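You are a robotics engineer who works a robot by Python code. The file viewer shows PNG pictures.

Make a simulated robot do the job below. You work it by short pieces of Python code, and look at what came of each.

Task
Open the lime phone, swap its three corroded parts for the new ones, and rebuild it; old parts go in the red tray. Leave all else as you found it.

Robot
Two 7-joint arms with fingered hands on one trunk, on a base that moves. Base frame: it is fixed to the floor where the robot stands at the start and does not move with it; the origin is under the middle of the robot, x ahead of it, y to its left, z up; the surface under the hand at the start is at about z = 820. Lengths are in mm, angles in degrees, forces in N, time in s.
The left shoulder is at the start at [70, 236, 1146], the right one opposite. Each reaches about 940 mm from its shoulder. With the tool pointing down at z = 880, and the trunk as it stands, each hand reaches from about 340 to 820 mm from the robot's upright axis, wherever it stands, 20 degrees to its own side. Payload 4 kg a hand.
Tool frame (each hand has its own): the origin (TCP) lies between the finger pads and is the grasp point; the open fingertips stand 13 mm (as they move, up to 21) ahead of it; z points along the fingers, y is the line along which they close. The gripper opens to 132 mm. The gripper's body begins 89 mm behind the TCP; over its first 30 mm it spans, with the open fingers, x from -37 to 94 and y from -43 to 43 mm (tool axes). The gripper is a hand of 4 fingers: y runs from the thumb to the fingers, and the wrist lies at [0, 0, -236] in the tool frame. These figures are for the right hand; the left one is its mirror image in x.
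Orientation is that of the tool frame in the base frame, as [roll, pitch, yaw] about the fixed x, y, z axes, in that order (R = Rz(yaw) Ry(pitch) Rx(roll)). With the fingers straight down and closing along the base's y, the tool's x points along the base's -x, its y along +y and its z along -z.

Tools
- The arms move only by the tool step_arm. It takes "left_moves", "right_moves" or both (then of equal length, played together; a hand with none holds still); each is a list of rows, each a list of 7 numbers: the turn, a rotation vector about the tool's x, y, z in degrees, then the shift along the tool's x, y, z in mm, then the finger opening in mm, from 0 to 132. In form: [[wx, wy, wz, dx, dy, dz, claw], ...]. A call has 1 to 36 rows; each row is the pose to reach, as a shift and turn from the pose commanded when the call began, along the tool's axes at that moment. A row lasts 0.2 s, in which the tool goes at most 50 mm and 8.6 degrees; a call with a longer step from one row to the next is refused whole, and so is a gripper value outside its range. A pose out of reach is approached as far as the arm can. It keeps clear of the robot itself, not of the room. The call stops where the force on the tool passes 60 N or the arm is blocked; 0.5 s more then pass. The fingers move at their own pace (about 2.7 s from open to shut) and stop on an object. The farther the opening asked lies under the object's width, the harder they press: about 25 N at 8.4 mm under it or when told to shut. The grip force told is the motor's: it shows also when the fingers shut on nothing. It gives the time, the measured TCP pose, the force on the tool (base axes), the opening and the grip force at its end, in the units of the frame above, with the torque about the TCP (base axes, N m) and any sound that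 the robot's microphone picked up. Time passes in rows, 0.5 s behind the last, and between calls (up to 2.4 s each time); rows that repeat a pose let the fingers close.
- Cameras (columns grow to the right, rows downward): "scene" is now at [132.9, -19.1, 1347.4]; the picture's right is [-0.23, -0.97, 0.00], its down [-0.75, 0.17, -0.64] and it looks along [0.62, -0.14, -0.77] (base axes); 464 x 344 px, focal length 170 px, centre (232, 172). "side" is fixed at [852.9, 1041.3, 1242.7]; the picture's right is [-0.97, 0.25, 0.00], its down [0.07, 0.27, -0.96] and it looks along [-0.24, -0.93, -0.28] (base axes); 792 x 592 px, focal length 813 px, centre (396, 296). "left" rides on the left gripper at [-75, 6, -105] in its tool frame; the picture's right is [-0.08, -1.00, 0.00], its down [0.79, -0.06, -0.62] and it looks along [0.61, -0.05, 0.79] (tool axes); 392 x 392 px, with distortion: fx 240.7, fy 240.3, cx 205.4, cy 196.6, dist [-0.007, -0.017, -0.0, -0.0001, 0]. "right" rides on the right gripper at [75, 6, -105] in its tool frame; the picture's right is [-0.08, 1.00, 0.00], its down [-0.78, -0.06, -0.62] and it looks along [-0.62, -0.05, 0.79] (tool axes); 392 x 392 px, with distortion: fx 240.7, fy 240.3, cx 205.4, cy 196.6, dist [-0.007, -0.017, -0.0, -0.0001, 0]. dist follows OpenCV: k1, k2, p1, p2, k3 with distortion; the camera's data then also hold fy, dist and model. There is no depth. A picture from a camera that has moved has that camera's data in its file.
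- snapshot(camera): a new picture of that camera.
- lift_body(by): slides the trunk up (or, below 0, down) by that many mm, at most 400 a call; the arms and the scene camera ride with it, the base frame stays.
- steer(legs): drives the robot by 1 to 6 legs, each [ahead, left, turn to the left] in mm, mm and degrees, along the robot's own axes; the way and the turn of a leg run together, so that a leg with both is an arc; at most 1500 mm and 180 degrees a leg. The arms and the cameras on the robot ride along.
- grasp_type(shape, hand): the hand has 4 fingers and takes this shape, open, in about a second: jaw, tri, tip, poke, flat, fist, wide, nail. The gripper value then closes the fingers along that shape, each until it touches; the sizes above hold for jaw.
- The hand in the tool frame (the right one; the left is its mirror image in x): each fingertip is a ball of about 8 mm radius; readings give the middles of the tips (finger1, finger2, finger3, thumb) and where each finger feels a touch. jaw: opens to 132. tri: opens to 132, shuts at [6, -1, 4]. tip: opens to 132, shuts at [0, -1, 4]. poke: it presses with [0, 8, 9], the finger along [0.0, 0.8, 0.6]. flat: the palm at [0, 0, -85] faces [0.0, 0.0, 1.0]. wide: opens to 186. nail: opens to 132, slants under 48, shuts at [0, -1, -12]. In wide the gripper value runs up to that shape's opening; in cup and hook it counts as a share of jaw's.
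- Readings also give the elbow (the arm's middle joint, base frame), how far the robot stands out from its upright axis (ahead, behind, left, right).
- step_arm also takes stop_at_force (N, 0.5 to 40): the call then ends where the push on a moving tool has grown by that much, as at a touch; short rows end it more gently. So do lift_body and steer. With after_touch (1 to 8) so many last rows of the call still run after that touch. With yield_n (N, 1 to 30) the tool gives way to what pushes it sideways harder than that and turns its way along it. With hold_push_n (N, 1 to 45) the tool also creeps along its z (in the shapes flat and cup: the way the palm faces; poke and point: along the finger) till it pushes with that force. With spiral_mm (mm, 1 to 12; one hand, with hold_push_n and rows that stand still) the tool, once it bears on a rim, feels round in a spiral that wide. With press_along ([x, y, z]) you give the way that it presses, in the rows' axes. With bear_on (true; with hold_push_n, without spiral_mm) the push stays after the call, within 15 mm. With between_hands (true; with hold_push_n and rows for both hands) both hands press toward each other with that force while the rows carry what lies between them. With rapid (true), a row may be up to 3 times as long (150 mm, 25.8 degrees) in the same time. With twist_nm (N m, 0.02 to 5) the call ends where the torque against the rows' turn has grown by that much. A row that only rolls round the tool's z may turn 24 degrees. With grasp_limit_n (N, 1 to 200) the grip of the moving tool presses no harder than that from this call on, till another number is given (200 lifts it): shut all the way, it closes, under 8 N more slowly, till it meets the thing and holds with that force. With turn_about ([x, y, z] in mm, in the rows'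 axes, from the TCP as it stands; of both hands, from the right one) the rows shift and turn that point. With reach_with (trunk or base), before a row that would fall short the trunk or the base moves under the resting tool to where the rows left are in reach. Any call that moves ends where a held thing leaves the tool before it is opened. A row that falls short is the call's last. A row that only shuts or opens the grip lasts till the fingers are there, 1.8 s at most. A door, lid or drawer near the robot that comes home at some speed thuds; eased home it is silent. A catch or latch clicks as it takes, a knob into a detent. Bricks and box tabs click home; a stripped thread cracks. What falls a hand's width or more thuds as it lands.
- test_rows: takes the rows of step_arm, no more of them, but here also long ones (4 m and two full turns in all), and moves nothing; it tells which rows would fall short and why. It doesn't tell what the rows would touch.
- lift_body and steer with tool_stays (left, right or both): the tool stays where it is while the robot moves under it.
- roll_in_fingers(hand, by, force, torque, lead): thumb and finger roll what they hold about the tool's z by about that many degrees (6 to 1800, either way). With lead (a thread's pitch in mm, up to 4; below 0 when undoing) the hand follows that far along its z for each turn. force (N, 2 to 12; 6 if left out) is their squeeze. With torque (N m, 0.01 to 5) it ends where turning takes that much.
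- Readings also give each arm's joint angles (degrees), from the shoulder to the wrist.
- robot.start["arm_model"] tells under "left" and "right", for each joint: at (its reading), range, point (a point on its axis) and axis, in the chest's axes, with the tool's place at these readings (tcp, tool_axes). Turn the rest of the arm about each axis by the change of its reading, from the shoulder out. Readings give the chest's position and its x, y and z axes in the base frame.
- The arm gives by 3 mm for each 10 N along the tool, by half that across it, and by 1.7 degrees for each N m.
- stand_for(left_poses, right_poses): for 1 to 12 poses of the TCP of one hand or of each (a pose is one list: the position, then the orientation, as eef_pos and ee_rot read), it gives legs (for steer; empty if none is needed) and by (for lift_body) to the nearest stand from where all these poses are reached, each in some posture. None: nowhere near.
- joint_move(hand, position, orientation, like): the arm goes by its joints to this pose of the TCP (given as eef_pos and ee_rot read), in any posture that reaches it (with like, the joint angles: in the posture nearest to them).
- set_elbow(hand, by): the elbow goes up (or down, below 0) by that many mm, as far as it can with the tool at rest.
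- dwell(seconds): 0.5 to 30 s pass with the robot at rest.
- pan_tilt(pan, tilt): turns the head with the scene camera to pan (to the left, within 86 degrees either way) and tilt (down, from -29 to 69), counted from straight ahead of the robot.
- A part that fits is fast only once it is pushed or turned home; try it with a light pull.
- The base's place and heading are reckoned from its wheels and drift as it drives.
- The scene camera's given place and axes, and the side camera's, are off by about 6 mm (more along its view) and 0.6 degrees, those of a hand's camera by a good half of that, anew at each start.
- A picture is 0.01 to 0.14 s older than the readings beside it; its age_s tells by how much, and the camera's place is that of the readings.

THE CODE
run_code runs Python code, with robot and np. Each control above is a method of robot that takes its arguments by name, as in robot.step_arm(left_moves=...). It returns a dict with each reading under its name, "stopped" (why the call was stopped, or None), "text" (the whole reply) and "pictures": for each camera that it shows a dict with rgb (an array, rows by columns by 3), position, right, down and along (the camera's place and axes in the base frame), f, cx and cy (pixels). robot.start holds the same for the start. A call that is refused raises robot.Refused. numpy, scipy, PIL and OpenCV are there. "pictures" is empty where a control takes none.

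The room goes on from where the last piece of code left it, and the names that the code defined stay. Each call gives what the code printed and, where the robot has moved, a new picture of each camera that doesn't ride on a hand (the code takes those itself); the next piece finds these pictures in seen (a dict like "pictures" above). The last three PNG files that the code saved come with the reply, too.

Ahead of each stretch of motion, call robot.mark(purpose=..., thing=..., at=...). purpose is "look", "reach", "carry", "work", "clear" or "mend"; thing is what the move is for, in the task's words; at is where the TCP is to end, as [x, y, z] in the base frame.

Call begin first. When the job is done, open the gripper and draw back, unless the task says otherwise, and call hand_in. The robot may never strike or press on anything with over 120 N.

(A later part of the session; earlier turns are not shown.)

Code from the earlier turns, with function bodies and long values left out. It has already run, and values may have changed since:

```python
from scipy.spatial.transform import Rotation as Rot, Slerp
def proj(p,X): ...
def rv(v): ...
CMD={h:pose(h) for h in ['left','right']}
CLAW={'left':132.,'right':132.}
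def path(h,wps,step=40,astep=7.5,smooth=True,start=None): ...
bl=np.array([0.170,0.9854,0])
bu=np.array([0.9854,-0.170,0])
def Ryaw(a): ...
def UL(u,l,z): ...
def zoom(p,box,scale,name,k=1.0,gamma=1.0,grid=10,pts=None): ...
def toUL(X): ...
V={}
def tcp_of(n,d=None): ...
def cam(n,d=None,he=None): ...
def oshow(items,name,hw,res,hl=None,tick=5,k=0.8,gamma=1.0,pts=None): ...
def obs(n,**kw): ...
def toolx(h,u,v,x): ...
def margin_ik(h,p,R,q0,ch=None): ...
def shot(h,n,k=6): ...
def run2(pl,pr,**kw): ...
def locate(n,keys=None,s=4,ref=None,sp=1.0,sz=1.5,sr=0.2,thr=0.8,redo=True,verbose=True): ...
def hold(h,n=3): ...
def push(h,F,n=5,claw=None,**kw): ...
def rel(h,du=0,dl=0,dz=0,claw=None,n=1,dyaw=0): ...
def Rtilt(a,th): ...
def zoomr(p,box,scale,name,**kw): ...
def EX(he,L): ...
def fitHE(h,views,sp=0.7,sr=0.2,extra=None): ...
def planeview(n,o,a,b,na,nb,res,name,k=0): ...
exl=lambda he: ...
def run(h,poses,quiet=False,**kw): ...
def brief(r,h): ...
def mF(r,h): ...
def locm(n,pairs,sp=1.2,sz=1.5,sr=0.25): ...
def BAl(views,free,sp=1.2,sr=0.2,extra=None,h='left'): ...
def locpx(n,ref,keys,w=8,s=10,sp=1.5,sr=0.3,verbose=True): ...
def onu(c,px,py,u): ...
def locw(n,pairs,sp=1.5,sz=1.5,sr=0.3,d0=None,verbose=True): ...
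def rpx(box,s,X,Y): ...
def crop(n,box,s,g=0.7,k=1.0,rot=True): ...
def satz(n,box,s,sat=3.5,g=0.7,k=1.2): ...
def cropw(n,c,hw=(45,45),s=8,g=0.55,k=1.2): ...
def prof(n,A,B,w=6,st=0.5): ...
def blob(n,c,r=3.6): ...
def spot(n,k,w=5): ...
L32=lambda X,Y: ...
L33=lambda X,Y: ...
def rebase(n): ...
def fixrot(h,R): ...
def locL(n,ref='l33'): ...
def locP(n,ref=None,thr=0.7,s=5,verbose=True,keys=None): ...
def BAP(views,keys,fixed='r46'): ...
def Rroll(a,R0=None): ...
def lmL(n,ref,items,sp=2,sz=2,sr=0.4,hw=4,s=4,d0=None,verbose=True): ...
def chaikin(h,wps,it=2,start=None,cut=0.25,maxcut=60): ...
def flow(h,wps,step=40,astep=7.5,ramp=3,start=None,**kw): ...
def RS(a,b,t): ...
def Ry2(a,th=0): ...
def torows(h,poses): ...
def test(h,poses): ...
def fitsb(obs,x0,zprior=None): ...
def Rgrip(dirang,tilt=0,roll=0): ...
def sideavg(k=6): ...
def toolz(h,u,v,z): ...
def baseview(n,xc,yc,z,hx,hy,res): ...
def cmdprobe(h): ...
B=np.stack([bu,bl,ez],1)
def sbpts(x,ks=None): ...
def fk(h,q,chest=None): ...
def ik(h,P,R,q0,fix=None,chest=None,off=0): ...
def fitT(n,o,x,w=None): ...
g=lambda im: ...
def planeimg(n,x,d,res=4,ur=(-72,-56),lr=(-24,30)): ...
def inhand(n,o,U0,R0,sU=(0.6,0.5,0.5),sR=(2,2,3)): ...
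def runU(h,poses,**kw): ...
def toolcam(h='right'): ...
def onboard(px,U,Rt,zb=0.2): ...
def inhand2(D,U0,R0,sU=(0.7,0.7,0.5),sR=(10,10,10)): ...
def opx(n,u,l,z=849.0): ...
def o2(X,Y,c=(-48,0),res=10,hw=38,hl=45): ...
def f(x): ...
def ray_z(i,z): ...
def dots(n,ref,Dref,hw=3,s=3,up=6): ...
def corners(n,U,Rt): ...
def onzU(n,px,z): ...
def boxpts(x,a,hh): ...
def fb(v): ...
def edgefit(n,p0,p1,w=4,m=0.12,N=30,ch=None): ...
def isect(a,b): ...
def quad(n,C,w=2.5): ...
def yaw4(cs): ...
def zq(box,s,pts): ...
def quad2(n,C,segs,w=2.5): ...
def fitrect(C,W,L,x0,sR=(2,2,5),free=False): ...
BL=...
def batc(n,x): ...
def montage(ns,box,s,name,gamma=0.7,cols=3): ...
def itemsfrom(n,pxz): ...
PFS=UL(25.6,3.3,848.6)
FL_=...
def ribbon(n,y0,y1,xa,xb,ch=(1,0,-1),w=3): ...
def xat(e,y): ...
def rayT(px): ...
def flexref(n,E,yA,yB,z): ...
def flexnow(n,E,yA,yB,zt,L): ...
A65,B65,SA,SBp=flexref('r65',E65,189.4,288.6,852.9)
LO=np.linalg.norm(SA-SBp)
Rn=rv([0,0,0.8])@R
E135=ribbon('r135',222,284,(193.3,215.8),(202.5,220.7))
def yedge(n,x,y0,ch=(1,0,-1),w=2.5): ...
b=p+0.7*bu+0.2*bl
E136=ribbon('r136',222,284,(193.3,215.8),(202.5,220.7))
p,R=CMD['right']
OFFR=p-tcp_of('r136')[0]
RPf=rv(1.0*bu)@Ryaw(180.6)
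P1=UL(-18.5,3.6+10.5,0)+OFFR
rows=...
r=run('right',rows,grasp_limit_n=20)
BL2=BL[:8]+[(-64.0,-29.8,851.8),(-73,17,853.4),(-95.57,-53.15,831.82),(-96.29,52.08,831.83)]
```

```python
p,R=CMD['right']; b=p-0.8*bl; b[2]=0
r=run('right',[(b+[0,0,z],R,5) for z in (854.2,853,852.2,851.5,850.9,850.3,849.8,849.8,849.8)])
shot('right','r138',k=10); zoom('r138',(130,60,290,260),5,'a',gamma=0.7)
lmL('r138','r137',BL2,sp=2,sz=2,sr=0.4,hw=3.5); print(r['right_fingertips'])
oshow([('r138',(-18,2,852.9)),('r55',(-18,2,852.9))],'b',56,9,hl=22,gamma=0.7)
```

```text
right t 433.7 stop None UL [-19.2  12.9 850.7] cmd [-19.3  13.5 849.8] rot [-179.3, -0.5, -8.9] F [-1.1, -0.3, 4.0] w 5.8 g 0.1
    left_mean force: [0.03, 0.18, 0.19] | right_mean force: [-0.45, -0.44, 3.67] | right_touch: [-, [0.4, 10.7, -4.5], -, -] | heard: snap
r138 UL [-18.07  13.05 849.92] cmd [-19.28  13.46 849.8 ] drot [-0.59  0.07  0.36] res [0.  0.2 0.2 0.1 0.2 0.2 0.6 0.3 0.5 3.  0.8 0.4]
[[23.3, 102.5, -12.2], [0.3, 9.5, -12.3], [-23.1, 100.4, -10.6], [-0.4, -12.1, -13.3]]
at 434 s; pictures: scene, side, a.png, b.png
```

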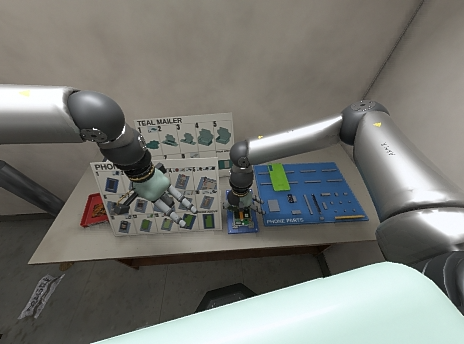

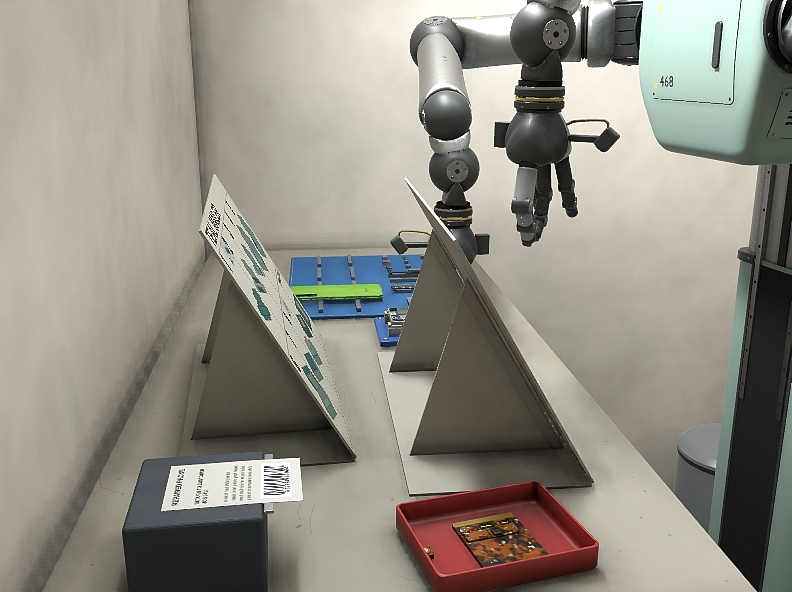

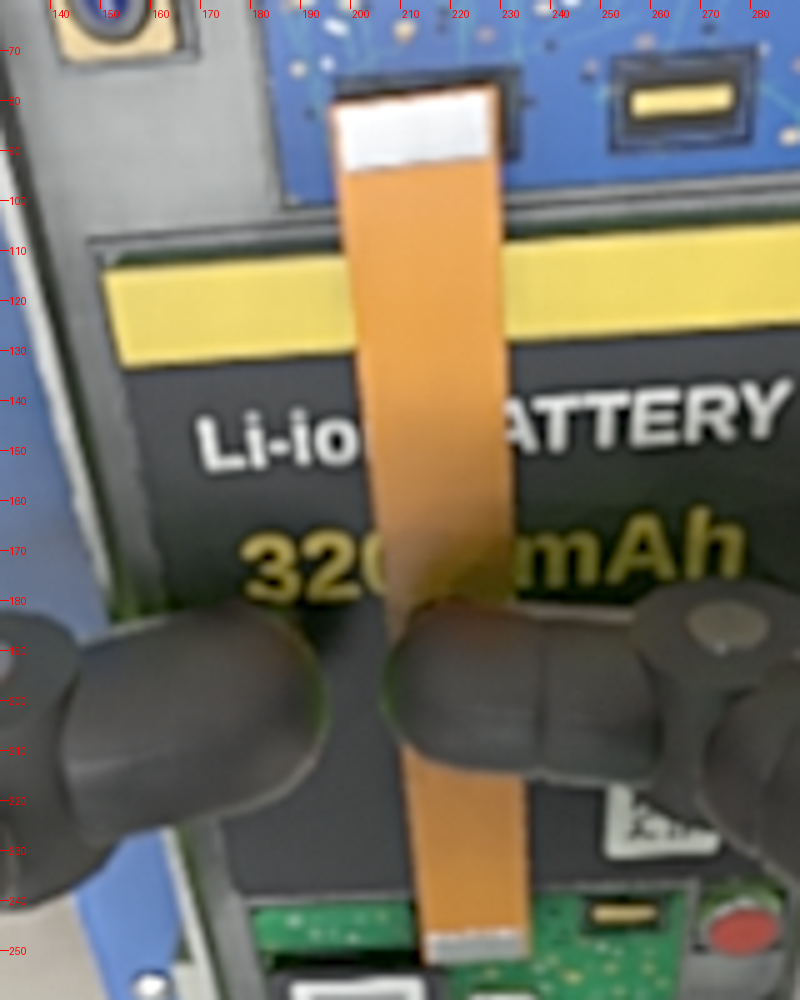

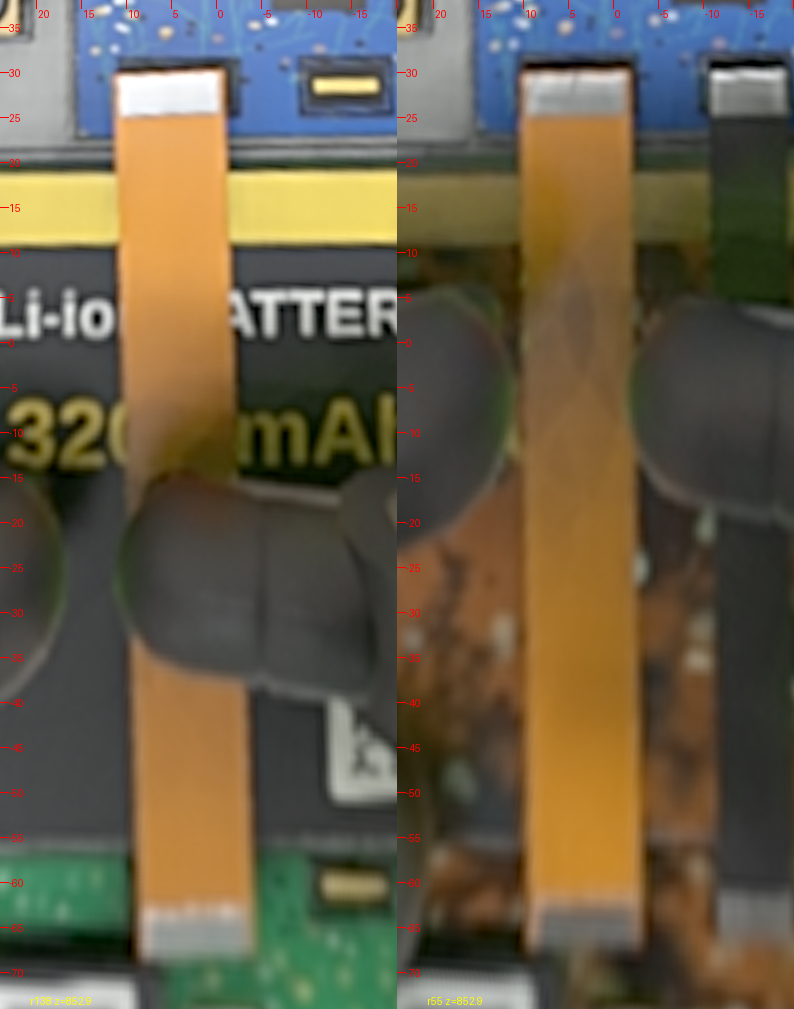

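```python
p,R=CMD['right']
robot.mark(purpose='clear',thing='orange flex cable',at=[float(x) for x in p+[0,0,14]])
r=run('right',[(p+[0,0,2],R,5),(p+[0,0,6],R,5),(p+[0,0,11]-4*bl,R,8),(p+[0,0,14]-9.5*bl,R,12),(p+[0,0,14]-10*bl,R,12)])
shot('right','r139',k=10); zoom('r139',(130,50,290,250),5,'a',gamma=0.7)
lmL('r139','r137',BL2,sp=2,sz=2,sr=0.4,hw=3.5)
oshow([('r139',(-18,2,852.9)),('r55',(-18,2,852.9))],'b',56,9,hl=22,gamma=0.7)
```

```text
right t 434.9 stop None UL [-19.8   2.2 863. ] cmd [-19.3   3.5 863.8] rot [-179.2, -0.4, -8.9] F [0.6, -1.2, 0.4] w 11.1 g 0.0
    heard: pop
r139 UL [-18.97   3.4  862.34] cmd [-19.28   3.46 863.8 ] drot [-0.48 -0.01  0.43] res [0.1 0.2 0.1 0.2 0.2 0.2 0.5 0.3 0.5 1.7 1.1]
at 435 s; pictures: scene, side, a.png, b.png
```

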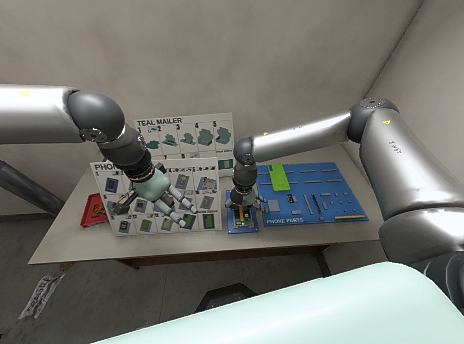

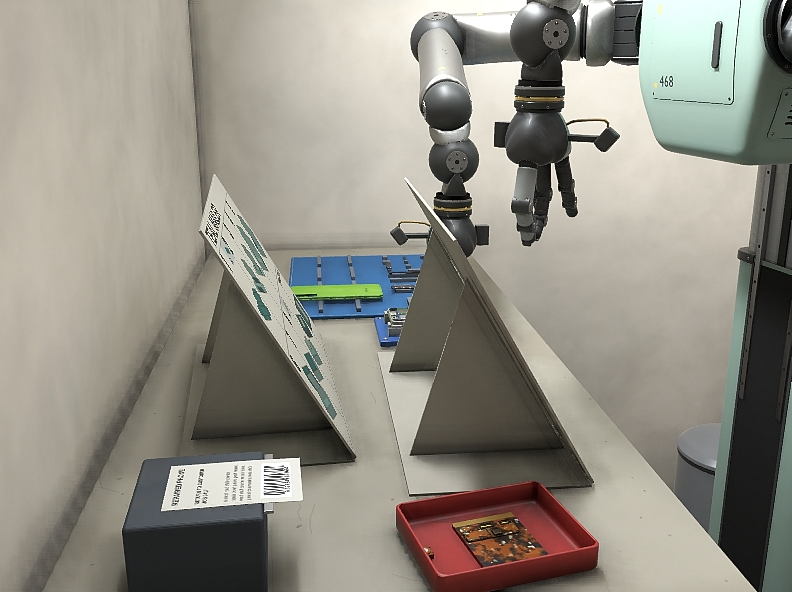

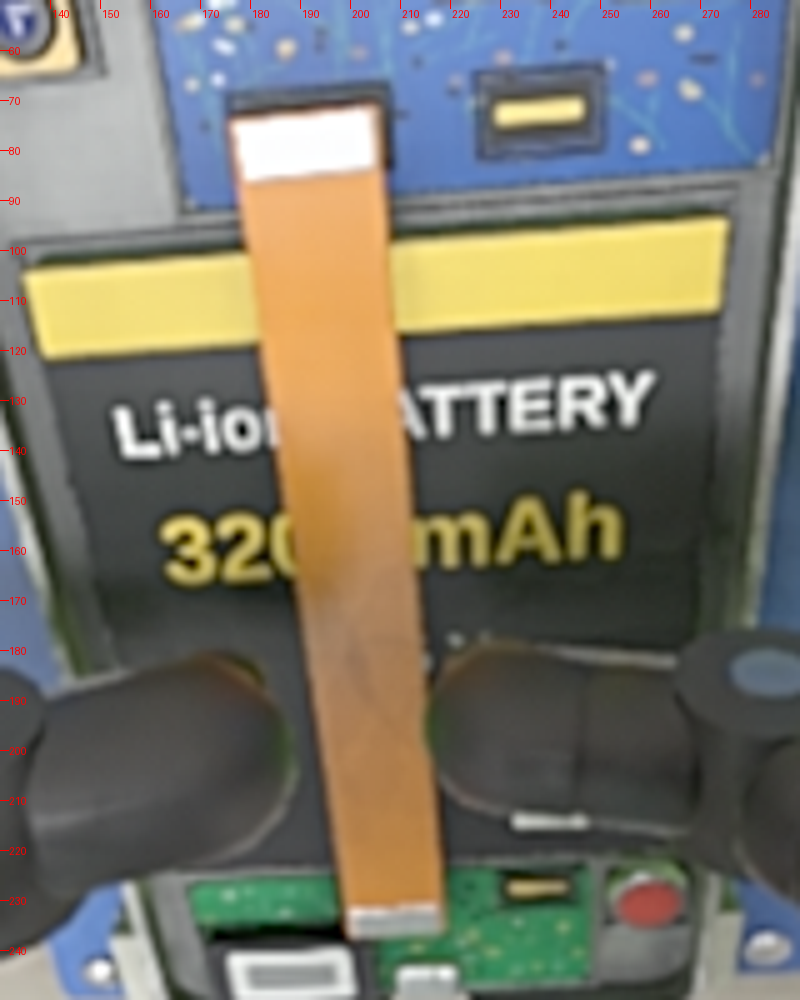

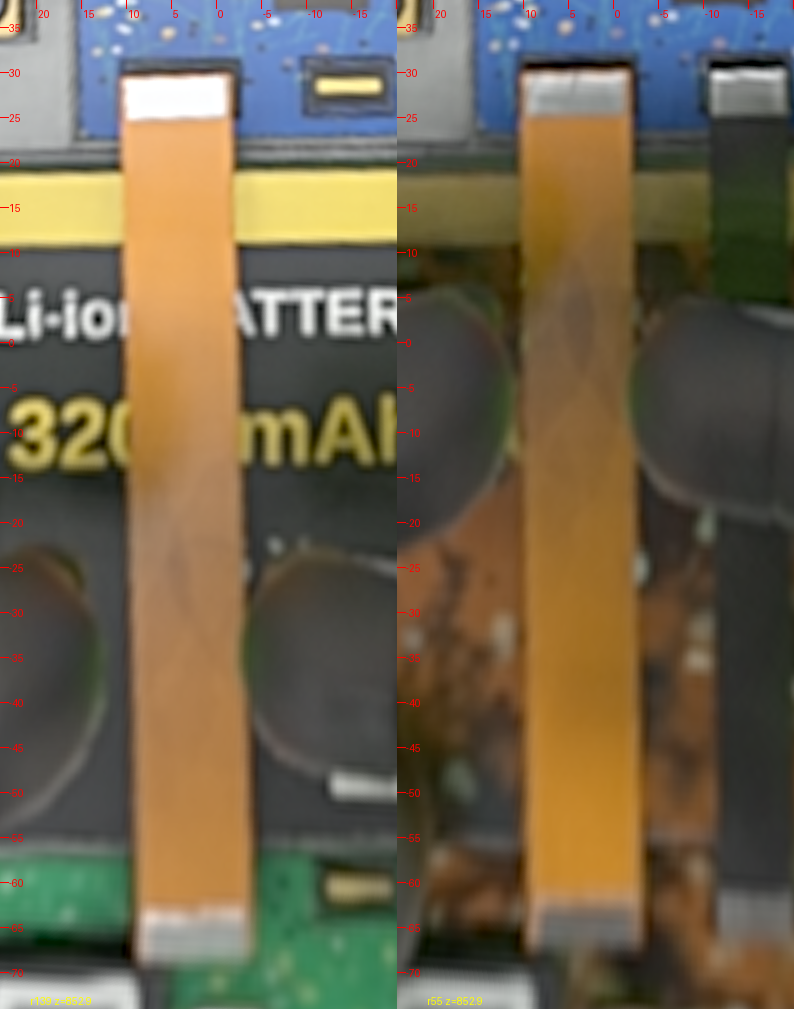

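```python
for n in ('l32','l35','l38','l39','l40','l52'): print(n,toUL(tcp_of(n)[0]).round(1),toUL(cam(n)['position']).round(1))
oshow([('l39',(20,-4,854)),('r55',(20,-4,854))],'a',18,14,hl=20,gamma=0.7)
oshow([('l39',(-62,-4,854)),('r55',(-62,-4,854))],'b',18,14,hl=20,gamma=0.7)
oshow([('r45',(-62,-4,854)),('r139',(-62,-4,854))],'c',18,14,hl=20,gamma=0.7)
```

```text
l32 [-78.1  -0.5 906. ] [-194.2   -6.4  951.2]
l35 [-49.2  -2.5 862.3] [-165.2   -7.7  907.6]
l38 [-48.7  -1.5 867.3] [-164.7   -7.6  912.5]
l39 [-48.7  -1.  862.7] [-164.8   -6.3  908. ]
l40 [-48.7  -1.  862.7] [-164.8   -6.3  908. ]
l52 [-48.3  -0.8 861.7] [-164.3   -6.   907. ]
at 435 s; pictures: a.png, b.png, c.png
```

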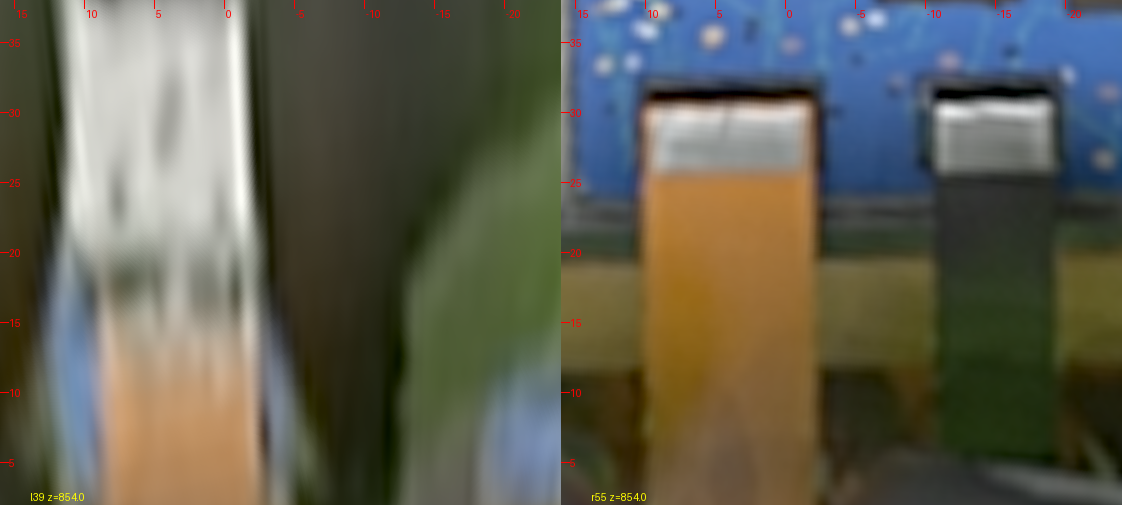

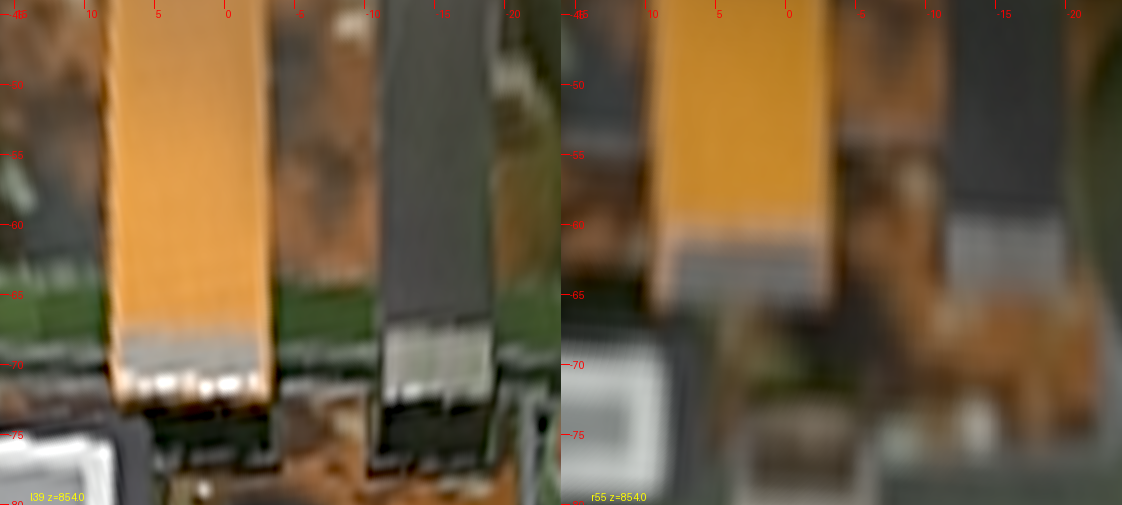

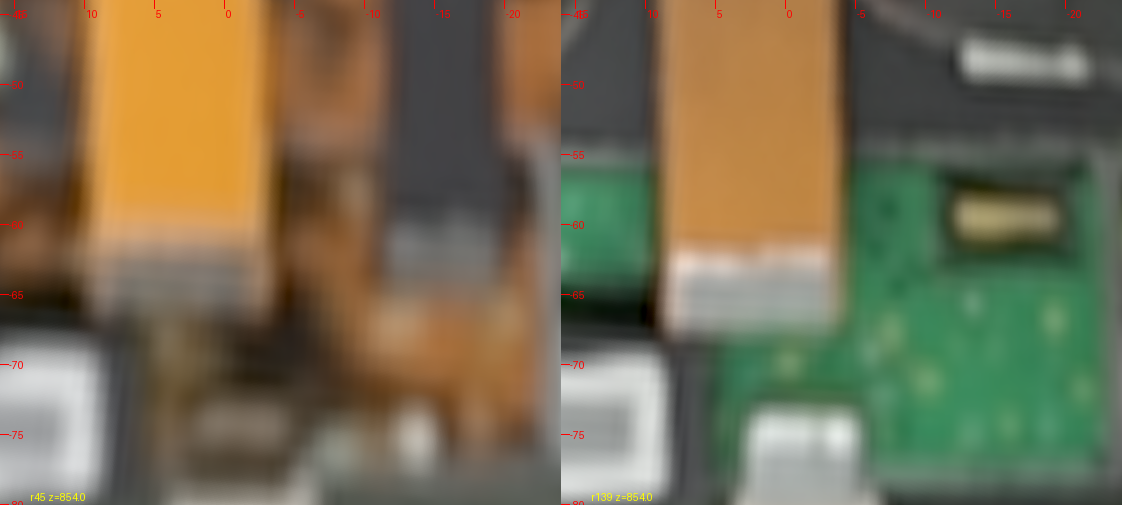

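```python
p,R=CMD['right']; pt,Rt=tcp_of('r139'); OFFR=p-pt
Rn=rv([0,0,-0.3])@rv(-2.7*bu)@R; b=UL(-19,2.9,850.6)+OFFR
robot.mark(purpose='mend',thing='orange flex cable',at=[float(x) for x in UL(-19,3,850.6)])
ps=path('right',[(b+[0,0,3],Rn,11),(b,Rn,11)],step=3.5)
r=run('right',ps+[ps[-1]]*2,grasp_limit_n=3.5)
shot('right','r140',k=10); zoom('r140',(130,60,290,260),5,'a',gamma=0.7)
lmL('r140','r139',BL2,sp=2,sz=2,sr=0.4,hw=3.5); print(r['right_fingertips'],B.T@np.degrees(Rot.from_matrix(tcp_of('r140')[1]@Ryaw(180).T).as_rotvec()))
```

```text
right t 436.4 stop None UL [-20.3   2.8 851.5] cmd [-19.3   3.  852.1] rot [178.3, 0.0, -9.3] F [-0.5, 0.5, -0.3] w 11.2 g 0.0
    left_mean force: [-0.38, 0.36, 0.01] | right_mean force: [0.5, -0.05, -0.13]
r140 UL [-18.48   3.29 850.27] cmd [-19.32   2.96 852.06] drot [-0.09  0.12  0.39] res [0.1 0.1 0.2 0.  0.1 0.2 0.4 0.2 0.2 3.2 0.2 0.4]
[[23.3, 102.5, -12.2], [-0.8, 14.5, -11.4], [-23.1, 100.4, -10.6], [-0.4, -15.0, -12.2]] [-1.81  0.11  0.69]
at 436 s; pictures: scene, side, a.png
```

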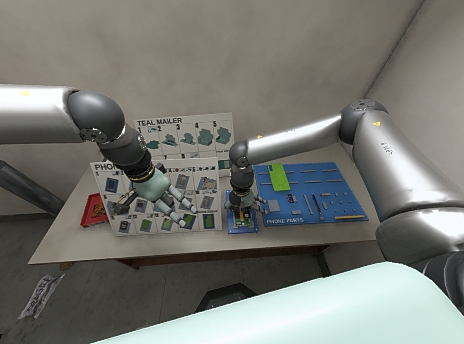

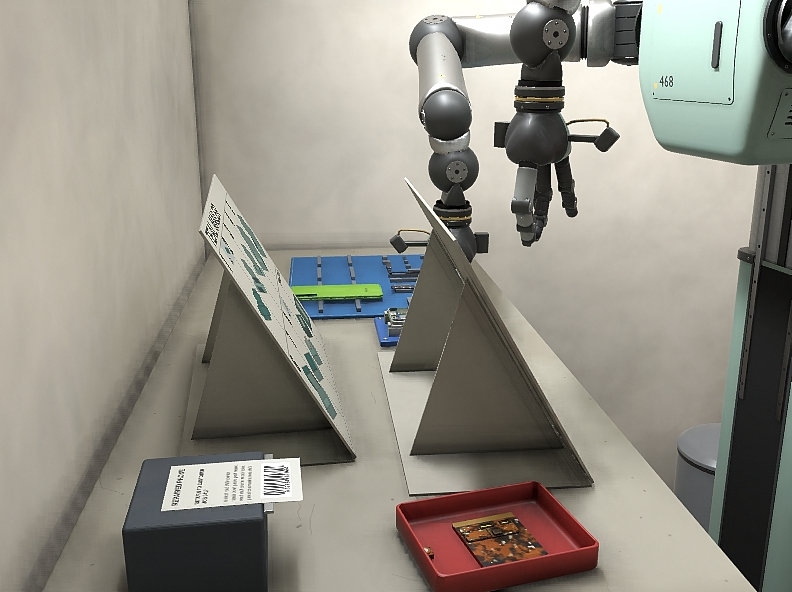

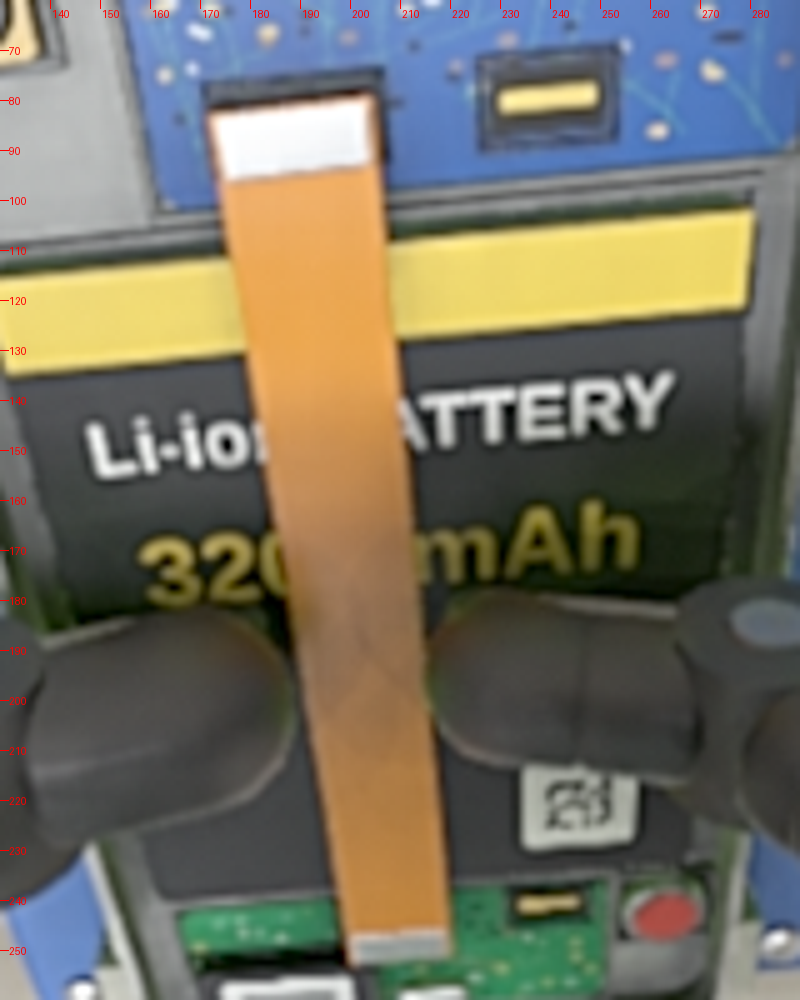

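```python
def flexmeas(n,z,lc,wid,ch=(1,0,-1),uF=(22,27),uN=(-59,-48),band=((25.6,),( -61,)),verbose=True):
    """centre l of the ribbon near both ends and u of band edges, on plane z"""
    c=cam(n); P=lambda u,l:proj(c,UL(u,l,z))[0]; out=[]
    for (u0,u1),l0 in ((uF,lc[0]),(uN,lc[1])):
        ls=[]
        for sg in (1,-1):
            e=edgefit(n,P(u0,l0+sg*wid/2),P(u1,l0+sg*wid/2),2.6,m=0.0,N=10,ch=ch); ls.append(onzU(n,(e[0]+e[1])/2,z)[1])
        out+= [np.mean(ls),ls[0]-ls[1]]
    for (u0,),l0 in zip(band,lc):
        e=edgefit(n,P(u0,l0+wid/2-2.5),P(u0,l0-wid/2+2.5),2.2,m=0.0,N=10,ch=ch); out.append(onzU(n,(e[0]+e[1])/2,z)[0])
    if verbose: print(n,'z',z,'far l %.2f w %.2f | near l %.2f w %.2f | band far %.2f near %.2f'%tuple(out))
    return np.array(out)
p,R=CMD['right']
r=run('right',[(p,R,0)]*4,grasp_limit_n=3.5)
shot('right','r141',k=10); zoom('r141',(130,60,290,260),5,'a',gamma=0.7)
lmL('r141','r140',BL2,sp=2,sz=2,sr=0.4,hw=3.5); print(r['right_fingertips'])
for n,z in (('r55',853.6),('r56',853.6),('r137',854.8),('r138',854.3),('r139',854.8),('r140',854.8),('r141',854.8)): flexmeas(n,z,(4.3,3.0),12.5)
```

```text
right t 438.1 stop None UL [-20.4   2.9 851.5] cmd [-19.3   3.  852.1] rot [178.3, 0.0, -9.3] F [-0.5, 0.4, 1.0] w 4.3 g 3.5
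    left_mean force: [-0.05, 0.01, 0.01] | right_mean force: [0.07, -0.09, 0.23] | right_touch: [-, [-0.2, 5.3, -4.5], -, [0.5, -5.5, -3.8]]
r141 UL [-18.6    3.29 850.37] cmd [-19.32   2.96 852.06] drot [-0.06  0.03  0.47] res [0.2 0.1 0.2 0.1 0.  0.1 1.  0.1 0.3 2.3 0.2 0.2]
[[22.6, 91.1, -3.2], [-0.3, 10.6, -11.2], [-22.6, 89.5, -2.6], [0.4, -11.7, -11.7]]
r55 z 853.6 far l 4.08 w 12.66 | near l 3.27 w 12.48 | band far 25.44 near -61.08
r56 z 853.6 far l 4.05 w 12.68 | near l 3.22 w 12.41 | band far 25.43 near -61.27
r137 z 854.8 far l 4.71 w 12.53 | near l 2.66 w 12.54 | band far 25.48 near -61.12
r138 z 854.3 far l 4.93 w 12.49 | near l 2.56 w 12.58 | band far 25.55 near -61.32
r139 z 854.8 far l 4.20 w 12.65 | near l 2.42 w 12.62 | band far 25.23 near -61.32
r140 z 854.8 far l 4.20 w 12.57 | near l 2.31 w 12.56 | band far 25.21 near -61.32
r141 z 854.8 far l 3.97 w 12.55 | near l 3.13 w 12.53 | band far 25.48 near -60.94
at 438 s; pictures: scene, side, a.png
```

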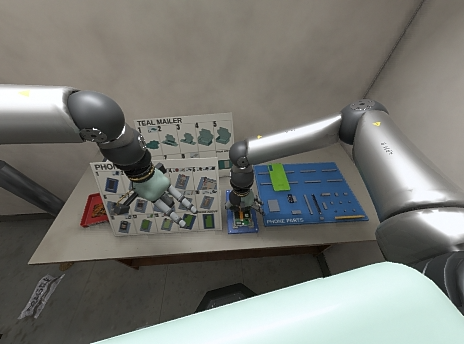

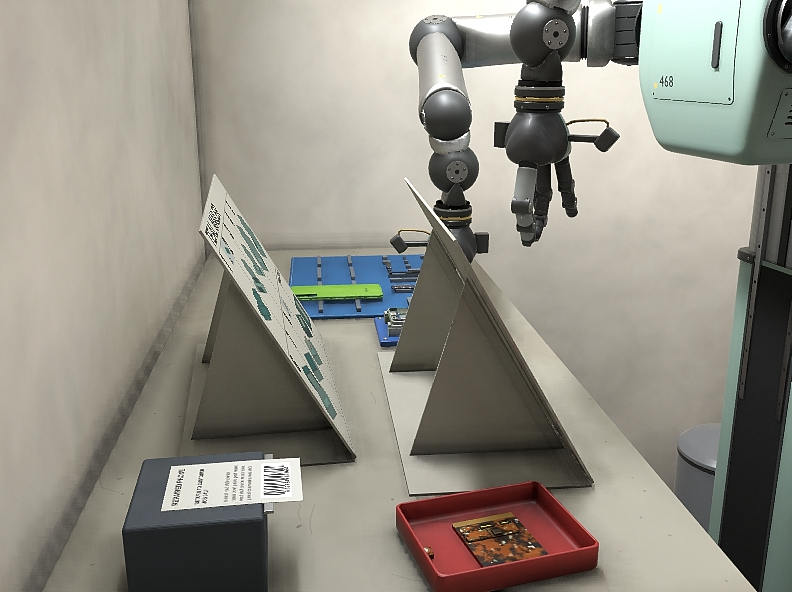

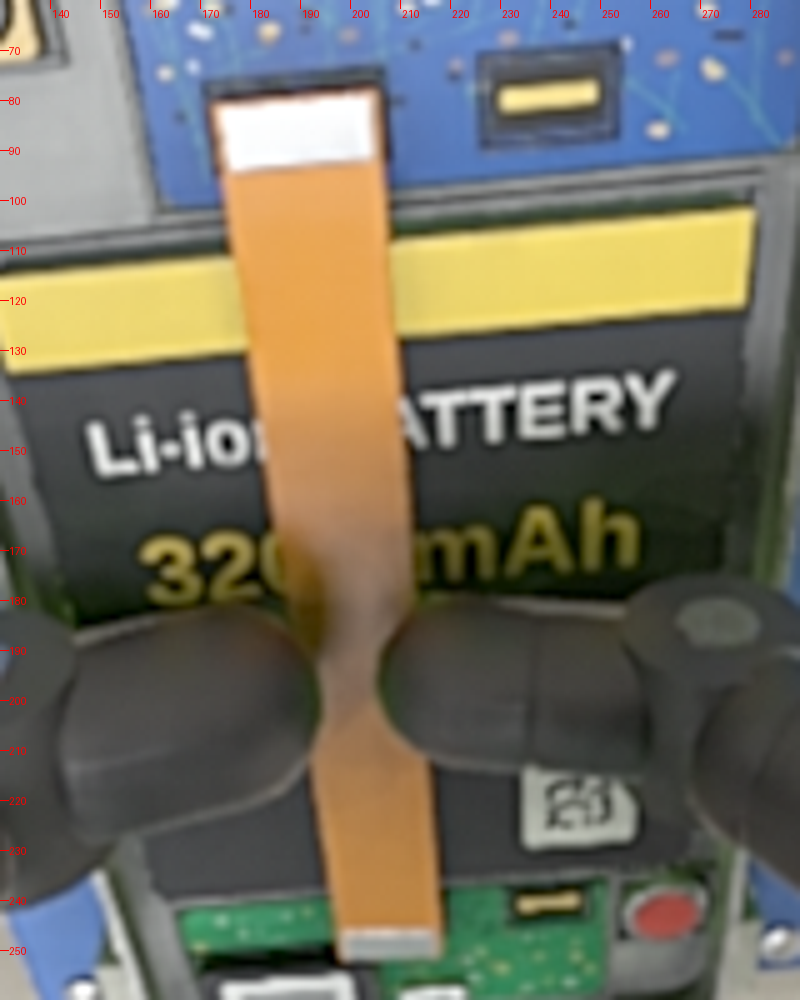

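```python
p,R=CMD['right']; robot.mark(purpose='work',thing='orange flex cable',at=[float(x) for x in UL(-18.6,3.3,849.2)])
r=run('right',[(p-[0,0,z],R,0) for z in (0.5,1.0,1.5,2.0,2.4,2.4,2.4)])
shot('right','r142',k=10); zoom('r142',(130,60,290,260),5,'a',gamma=0.7)
lmL('r142','r140',BL2,sp=2,sz=2,sr=0.4,hw=3.5); print(r['right_fingertips'])
for z in (853.6,854.8): flexmeas('r142',z,(4.3,3.0),12.5)
```

```text
right t 439.7 stop None UL [-19.6   2.4 850.1] cmd [-19.3   3.  849.7] rot [178.5, -0.1, -9.3] F [-1.0, 1.1, 1.4] w 3.7 g 3.7
    left_mean force: [0.29, 0.19, 0.08] | right_mean force: [-0.07, 0.19, 1.58] | right_touch: [-, [0.9, 5.1, -4.5], -, [0.3, -9.4, -4.0]] | heard: snap
r142 UL [-18.47   2.7  848.9 ] cmd [-19.32   2.96 849.66] drot [ 0.12 -0.01  0.34] res [0.1 0.2 0.3 0.2 0.2 0.2 1.4 0.2 0.6 1.4 0.2 0.2]
[[23.1, 94.7, -4.9], [0.9, 8.2, -10.7], [-22.6, 89.5, -2.6], [0.0, -12.1, -13.4]]
r142 z 853.6 far l 4.08 w 12.59 | near l 3.78 w 12.56 | band far 25.50 near -61.69
r142 z 854.8 far l 4.00 w 12.40 | near l 3.72 w 12.48 | band far 25.81 near -60.32
at 440 s; pictures: scene, side, a.png
```

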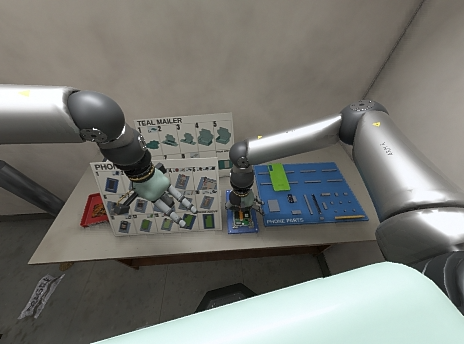

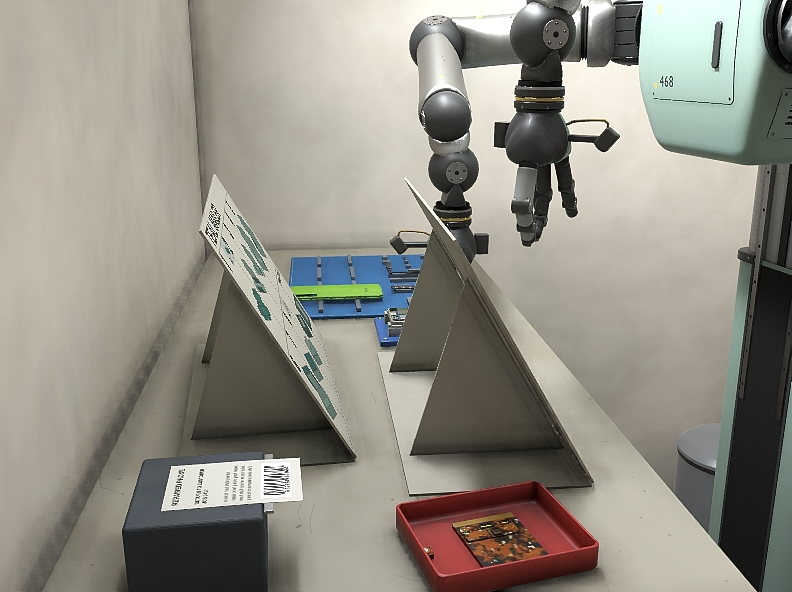

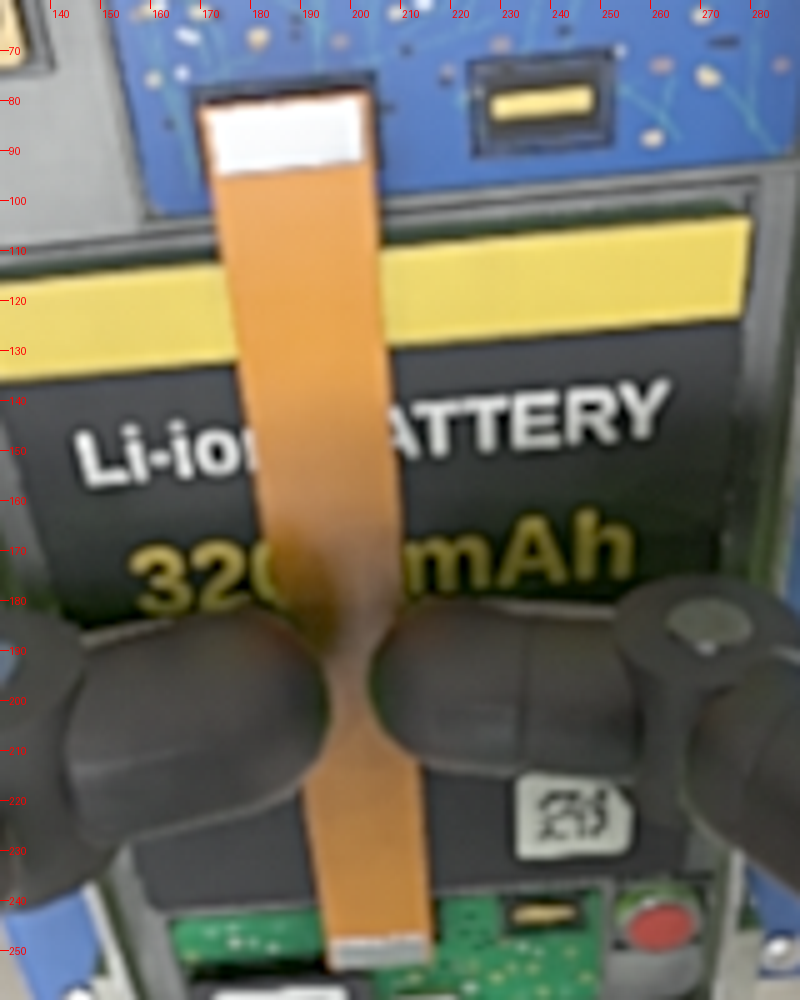

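```python
p,R=CMD['right']; robot.mark(purpose='clear',thing='orange flex cable',at=[float(x) for x in p+[0,0,13]])
r=run('right',[(p,R,13),(p,R,13),(p+[0,0,1.5],R,13),(p+[0,0,5],R,13),(p+[0,0,10],R,13),(p+[0,0,13],R,13)])
shot('right','r143',k=10); zoom('r143',(130,50,290,250),5,'a',gamma=0.7)
lmL('r143','r139',BL2,sp=2,sz=2,sr=0.4,hw=3.5)
for z in (853.6,854.8): flexmeas('r143',z,(4.3,3.0),12.5)
```

```text
right t 441.9 stop None UL [-20.3   3.3 861.9] cmd [-19.3   3.  862.7] rot [178.4, 0.0, -9.3] F [0.2, 0.2, -0.3] w 13.3 g 0.1
    heard: pop
r143 UL [-17.99   2.75 861.52] cmd [-19.32   2.96 862.66] drot [ 0.29 -0.03  0.38] res [0.1 0.2 0.4 0.1 0.  0.1 2.6 0.2 0.3 1.3 0.4 0.7]
r143 z 853.6 far l 3.64 w 12.63 | near l 3.69 w 12.64 | band far 25.22 near -62.06
r143 z 854.8 far l 3.62 w 12.55 | near l 3.62 w 12.54 | band far 25.46 near -61.08
at 442 s; pictures: scene, side, a.png
```

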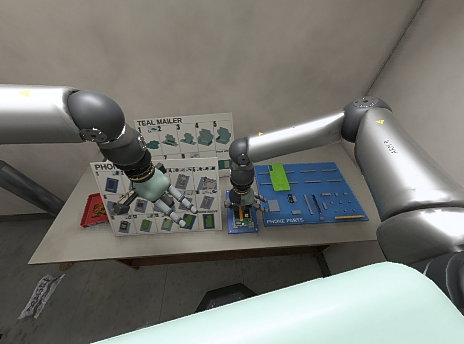

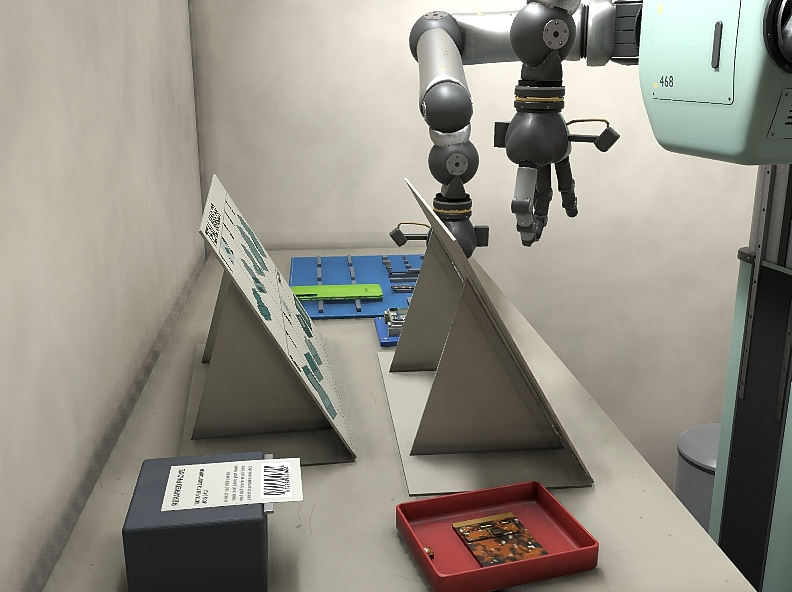

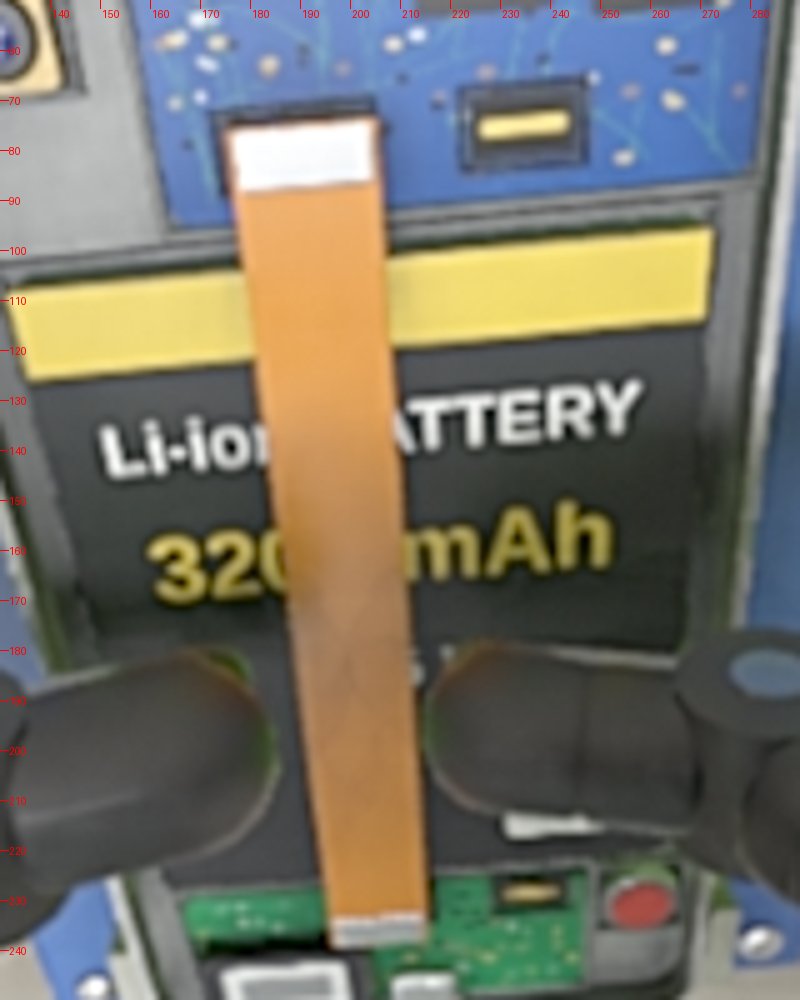

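```python
p,R=CMD['right']; OFFR=p-tcp_of('r143')[0]; OFFR[2]=0
RPf=rv(2.3*bu)@R
b=UL(-18.0,3.62+10.3,0)+OFFR
robot.mark(purpose='work',thing='orange flex cable',at=[float(x) for x in UL(-18,13.9,849.5)])
ps=path('right',[(b+[0,0,856],RPf,5)],step=5)
ps+=[(b+[0,0,z],RPf,5) for z in (854.4,853.2,852.3,851.5,850.8,850.2,849.6,849.0,848.6,848.6,848.6)]
r=run('right',ps,grasp_limit_n=20)
shot('right','r144',k=10); zoom('r144',(130,60,290,260),5,'a',gamma=0.7)
lmL('r144','r138',BL2,sp=2,sz=2,sr=0.4,hw=3.5); print(r['right_fingertips'])
for z in (853.6,854.8): flexmeas('r144',z,(4.0,3.4),12.5)
```

```text
right t 445.0 stop None UL [-18.7  13.9 850.6] cmd [-19.3  14.1 848.6] rot [-179.5, 0.0, -9.3] F [0.3, -1.2, 6.1] w 5.6 g 0.1
    left_mean force: [-0.07, 0.34, 0.14] | right_mean force: [-0.55, -0.74, 4.9] | right_touch: [-, [0.3, 9.3, -4.5], -, -] | heard: snap
r144 UL [-18.05  13.85 849.33] cmd [-19.32  14.13 848.6 ] drot [-0.2   0.34  0.28] res [0.1 0.1 0.2 0.  0.  0.1 3.8 0.2 0.3 3.1 0.7 0.2]
[[22.9, 102.0, -12.6], [0.6, 10.1, -11.6], [-22.8, 102.3, -12.5], [0.5, -12.2, -13.1]]
r144 z 853.6 far l 4.02 w 12.59 | near l 3.42 w 12.55 | band far 25.47 near -61.48
r144 z 854.8 far l 4.04 w 12.37 | near l 3.40 w 12.50 | band far 25.80 near -60.14
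at 445 s; pictures: scene, side, a.png
```

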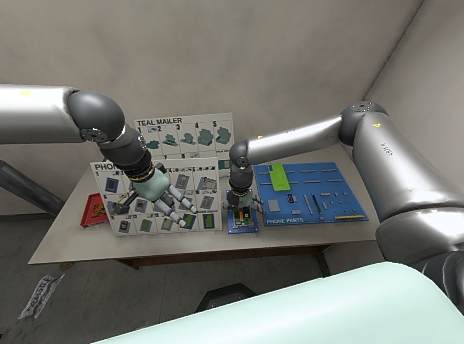

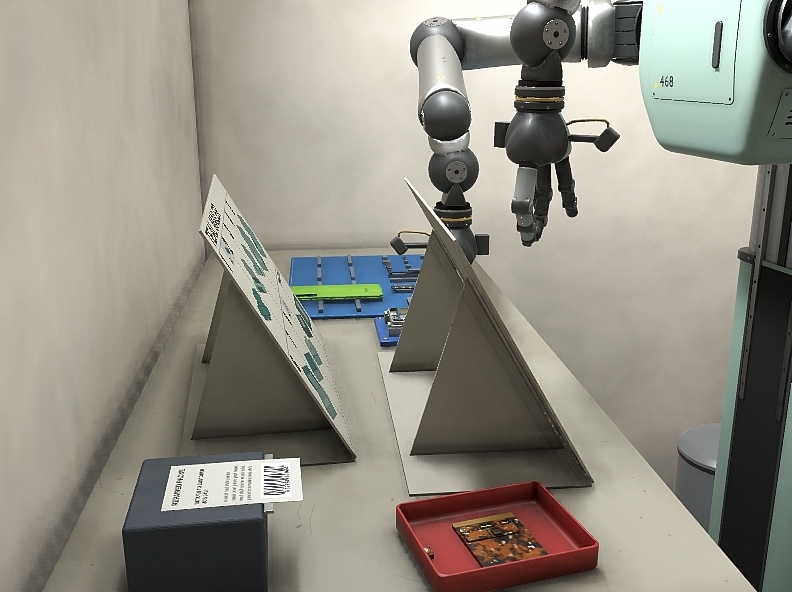

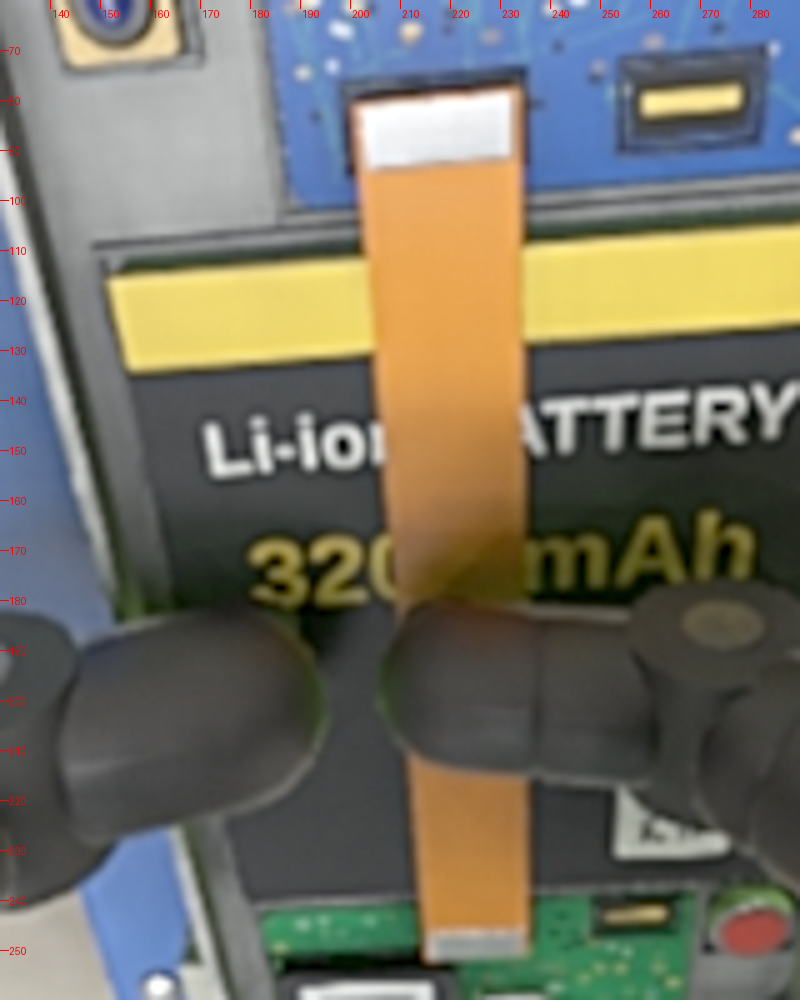

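```python
p,R=CMD['right']; robot.mark(purpose='clear',thing='orange flex cable',at=[float(x) for x in p+[0,0,14]])
r=run('right',[(p+[0,0,1.2]-0.3*bl,R,5),(p+[0,0,2.6]-0.5*bl,R,5),(p+[0,0,5]-0.5*bl,R,5),(p+[0,0,10]-2*bl,R,8),(p+[0,0,14]-8*bl,R,12),(p+[0,0,14]-10*bl,R,12)])
shot('right','r145',k=10); zoom('r145',(130,50,290,250),5,'a',gamma=0.7)
lmL('r145','r139',BL2,sp=2,sz=2,sr=0.4,hw=3.5)
for z in (853.6,854.8): flexmeas('r145',z,(4.0,3.4),12.5)
```

```text
right t 446.6 stop None UL [-18.6   3.1 863.2] cmd [-19.3   4.1 862.6] rot [-179.4, 0.0, -9.3] F [0.0, 0.2, 0.3] w 11.2 g 0.2
r145 UL [-17.82   5.38 863.01] cmd [-19.32   4.13 862.6 ] drot [-0.21  0.13  0.34] res [0.2 0.3 0.3 0.2 0.1 0.2 1.4 0.1 0.2 2.6 0.3 0.1]
r145 z 853.6 far l 4.00 w 12.73 | near l 3.27 w 12.64 | band far 25.43 near -61.33
r145 z 854.8 far l 3.98 w 12.45 | near l 3.18 w 12.53 | band far 25.70 near -60.16
at 447 s; pictures: scene, side, a.png
```

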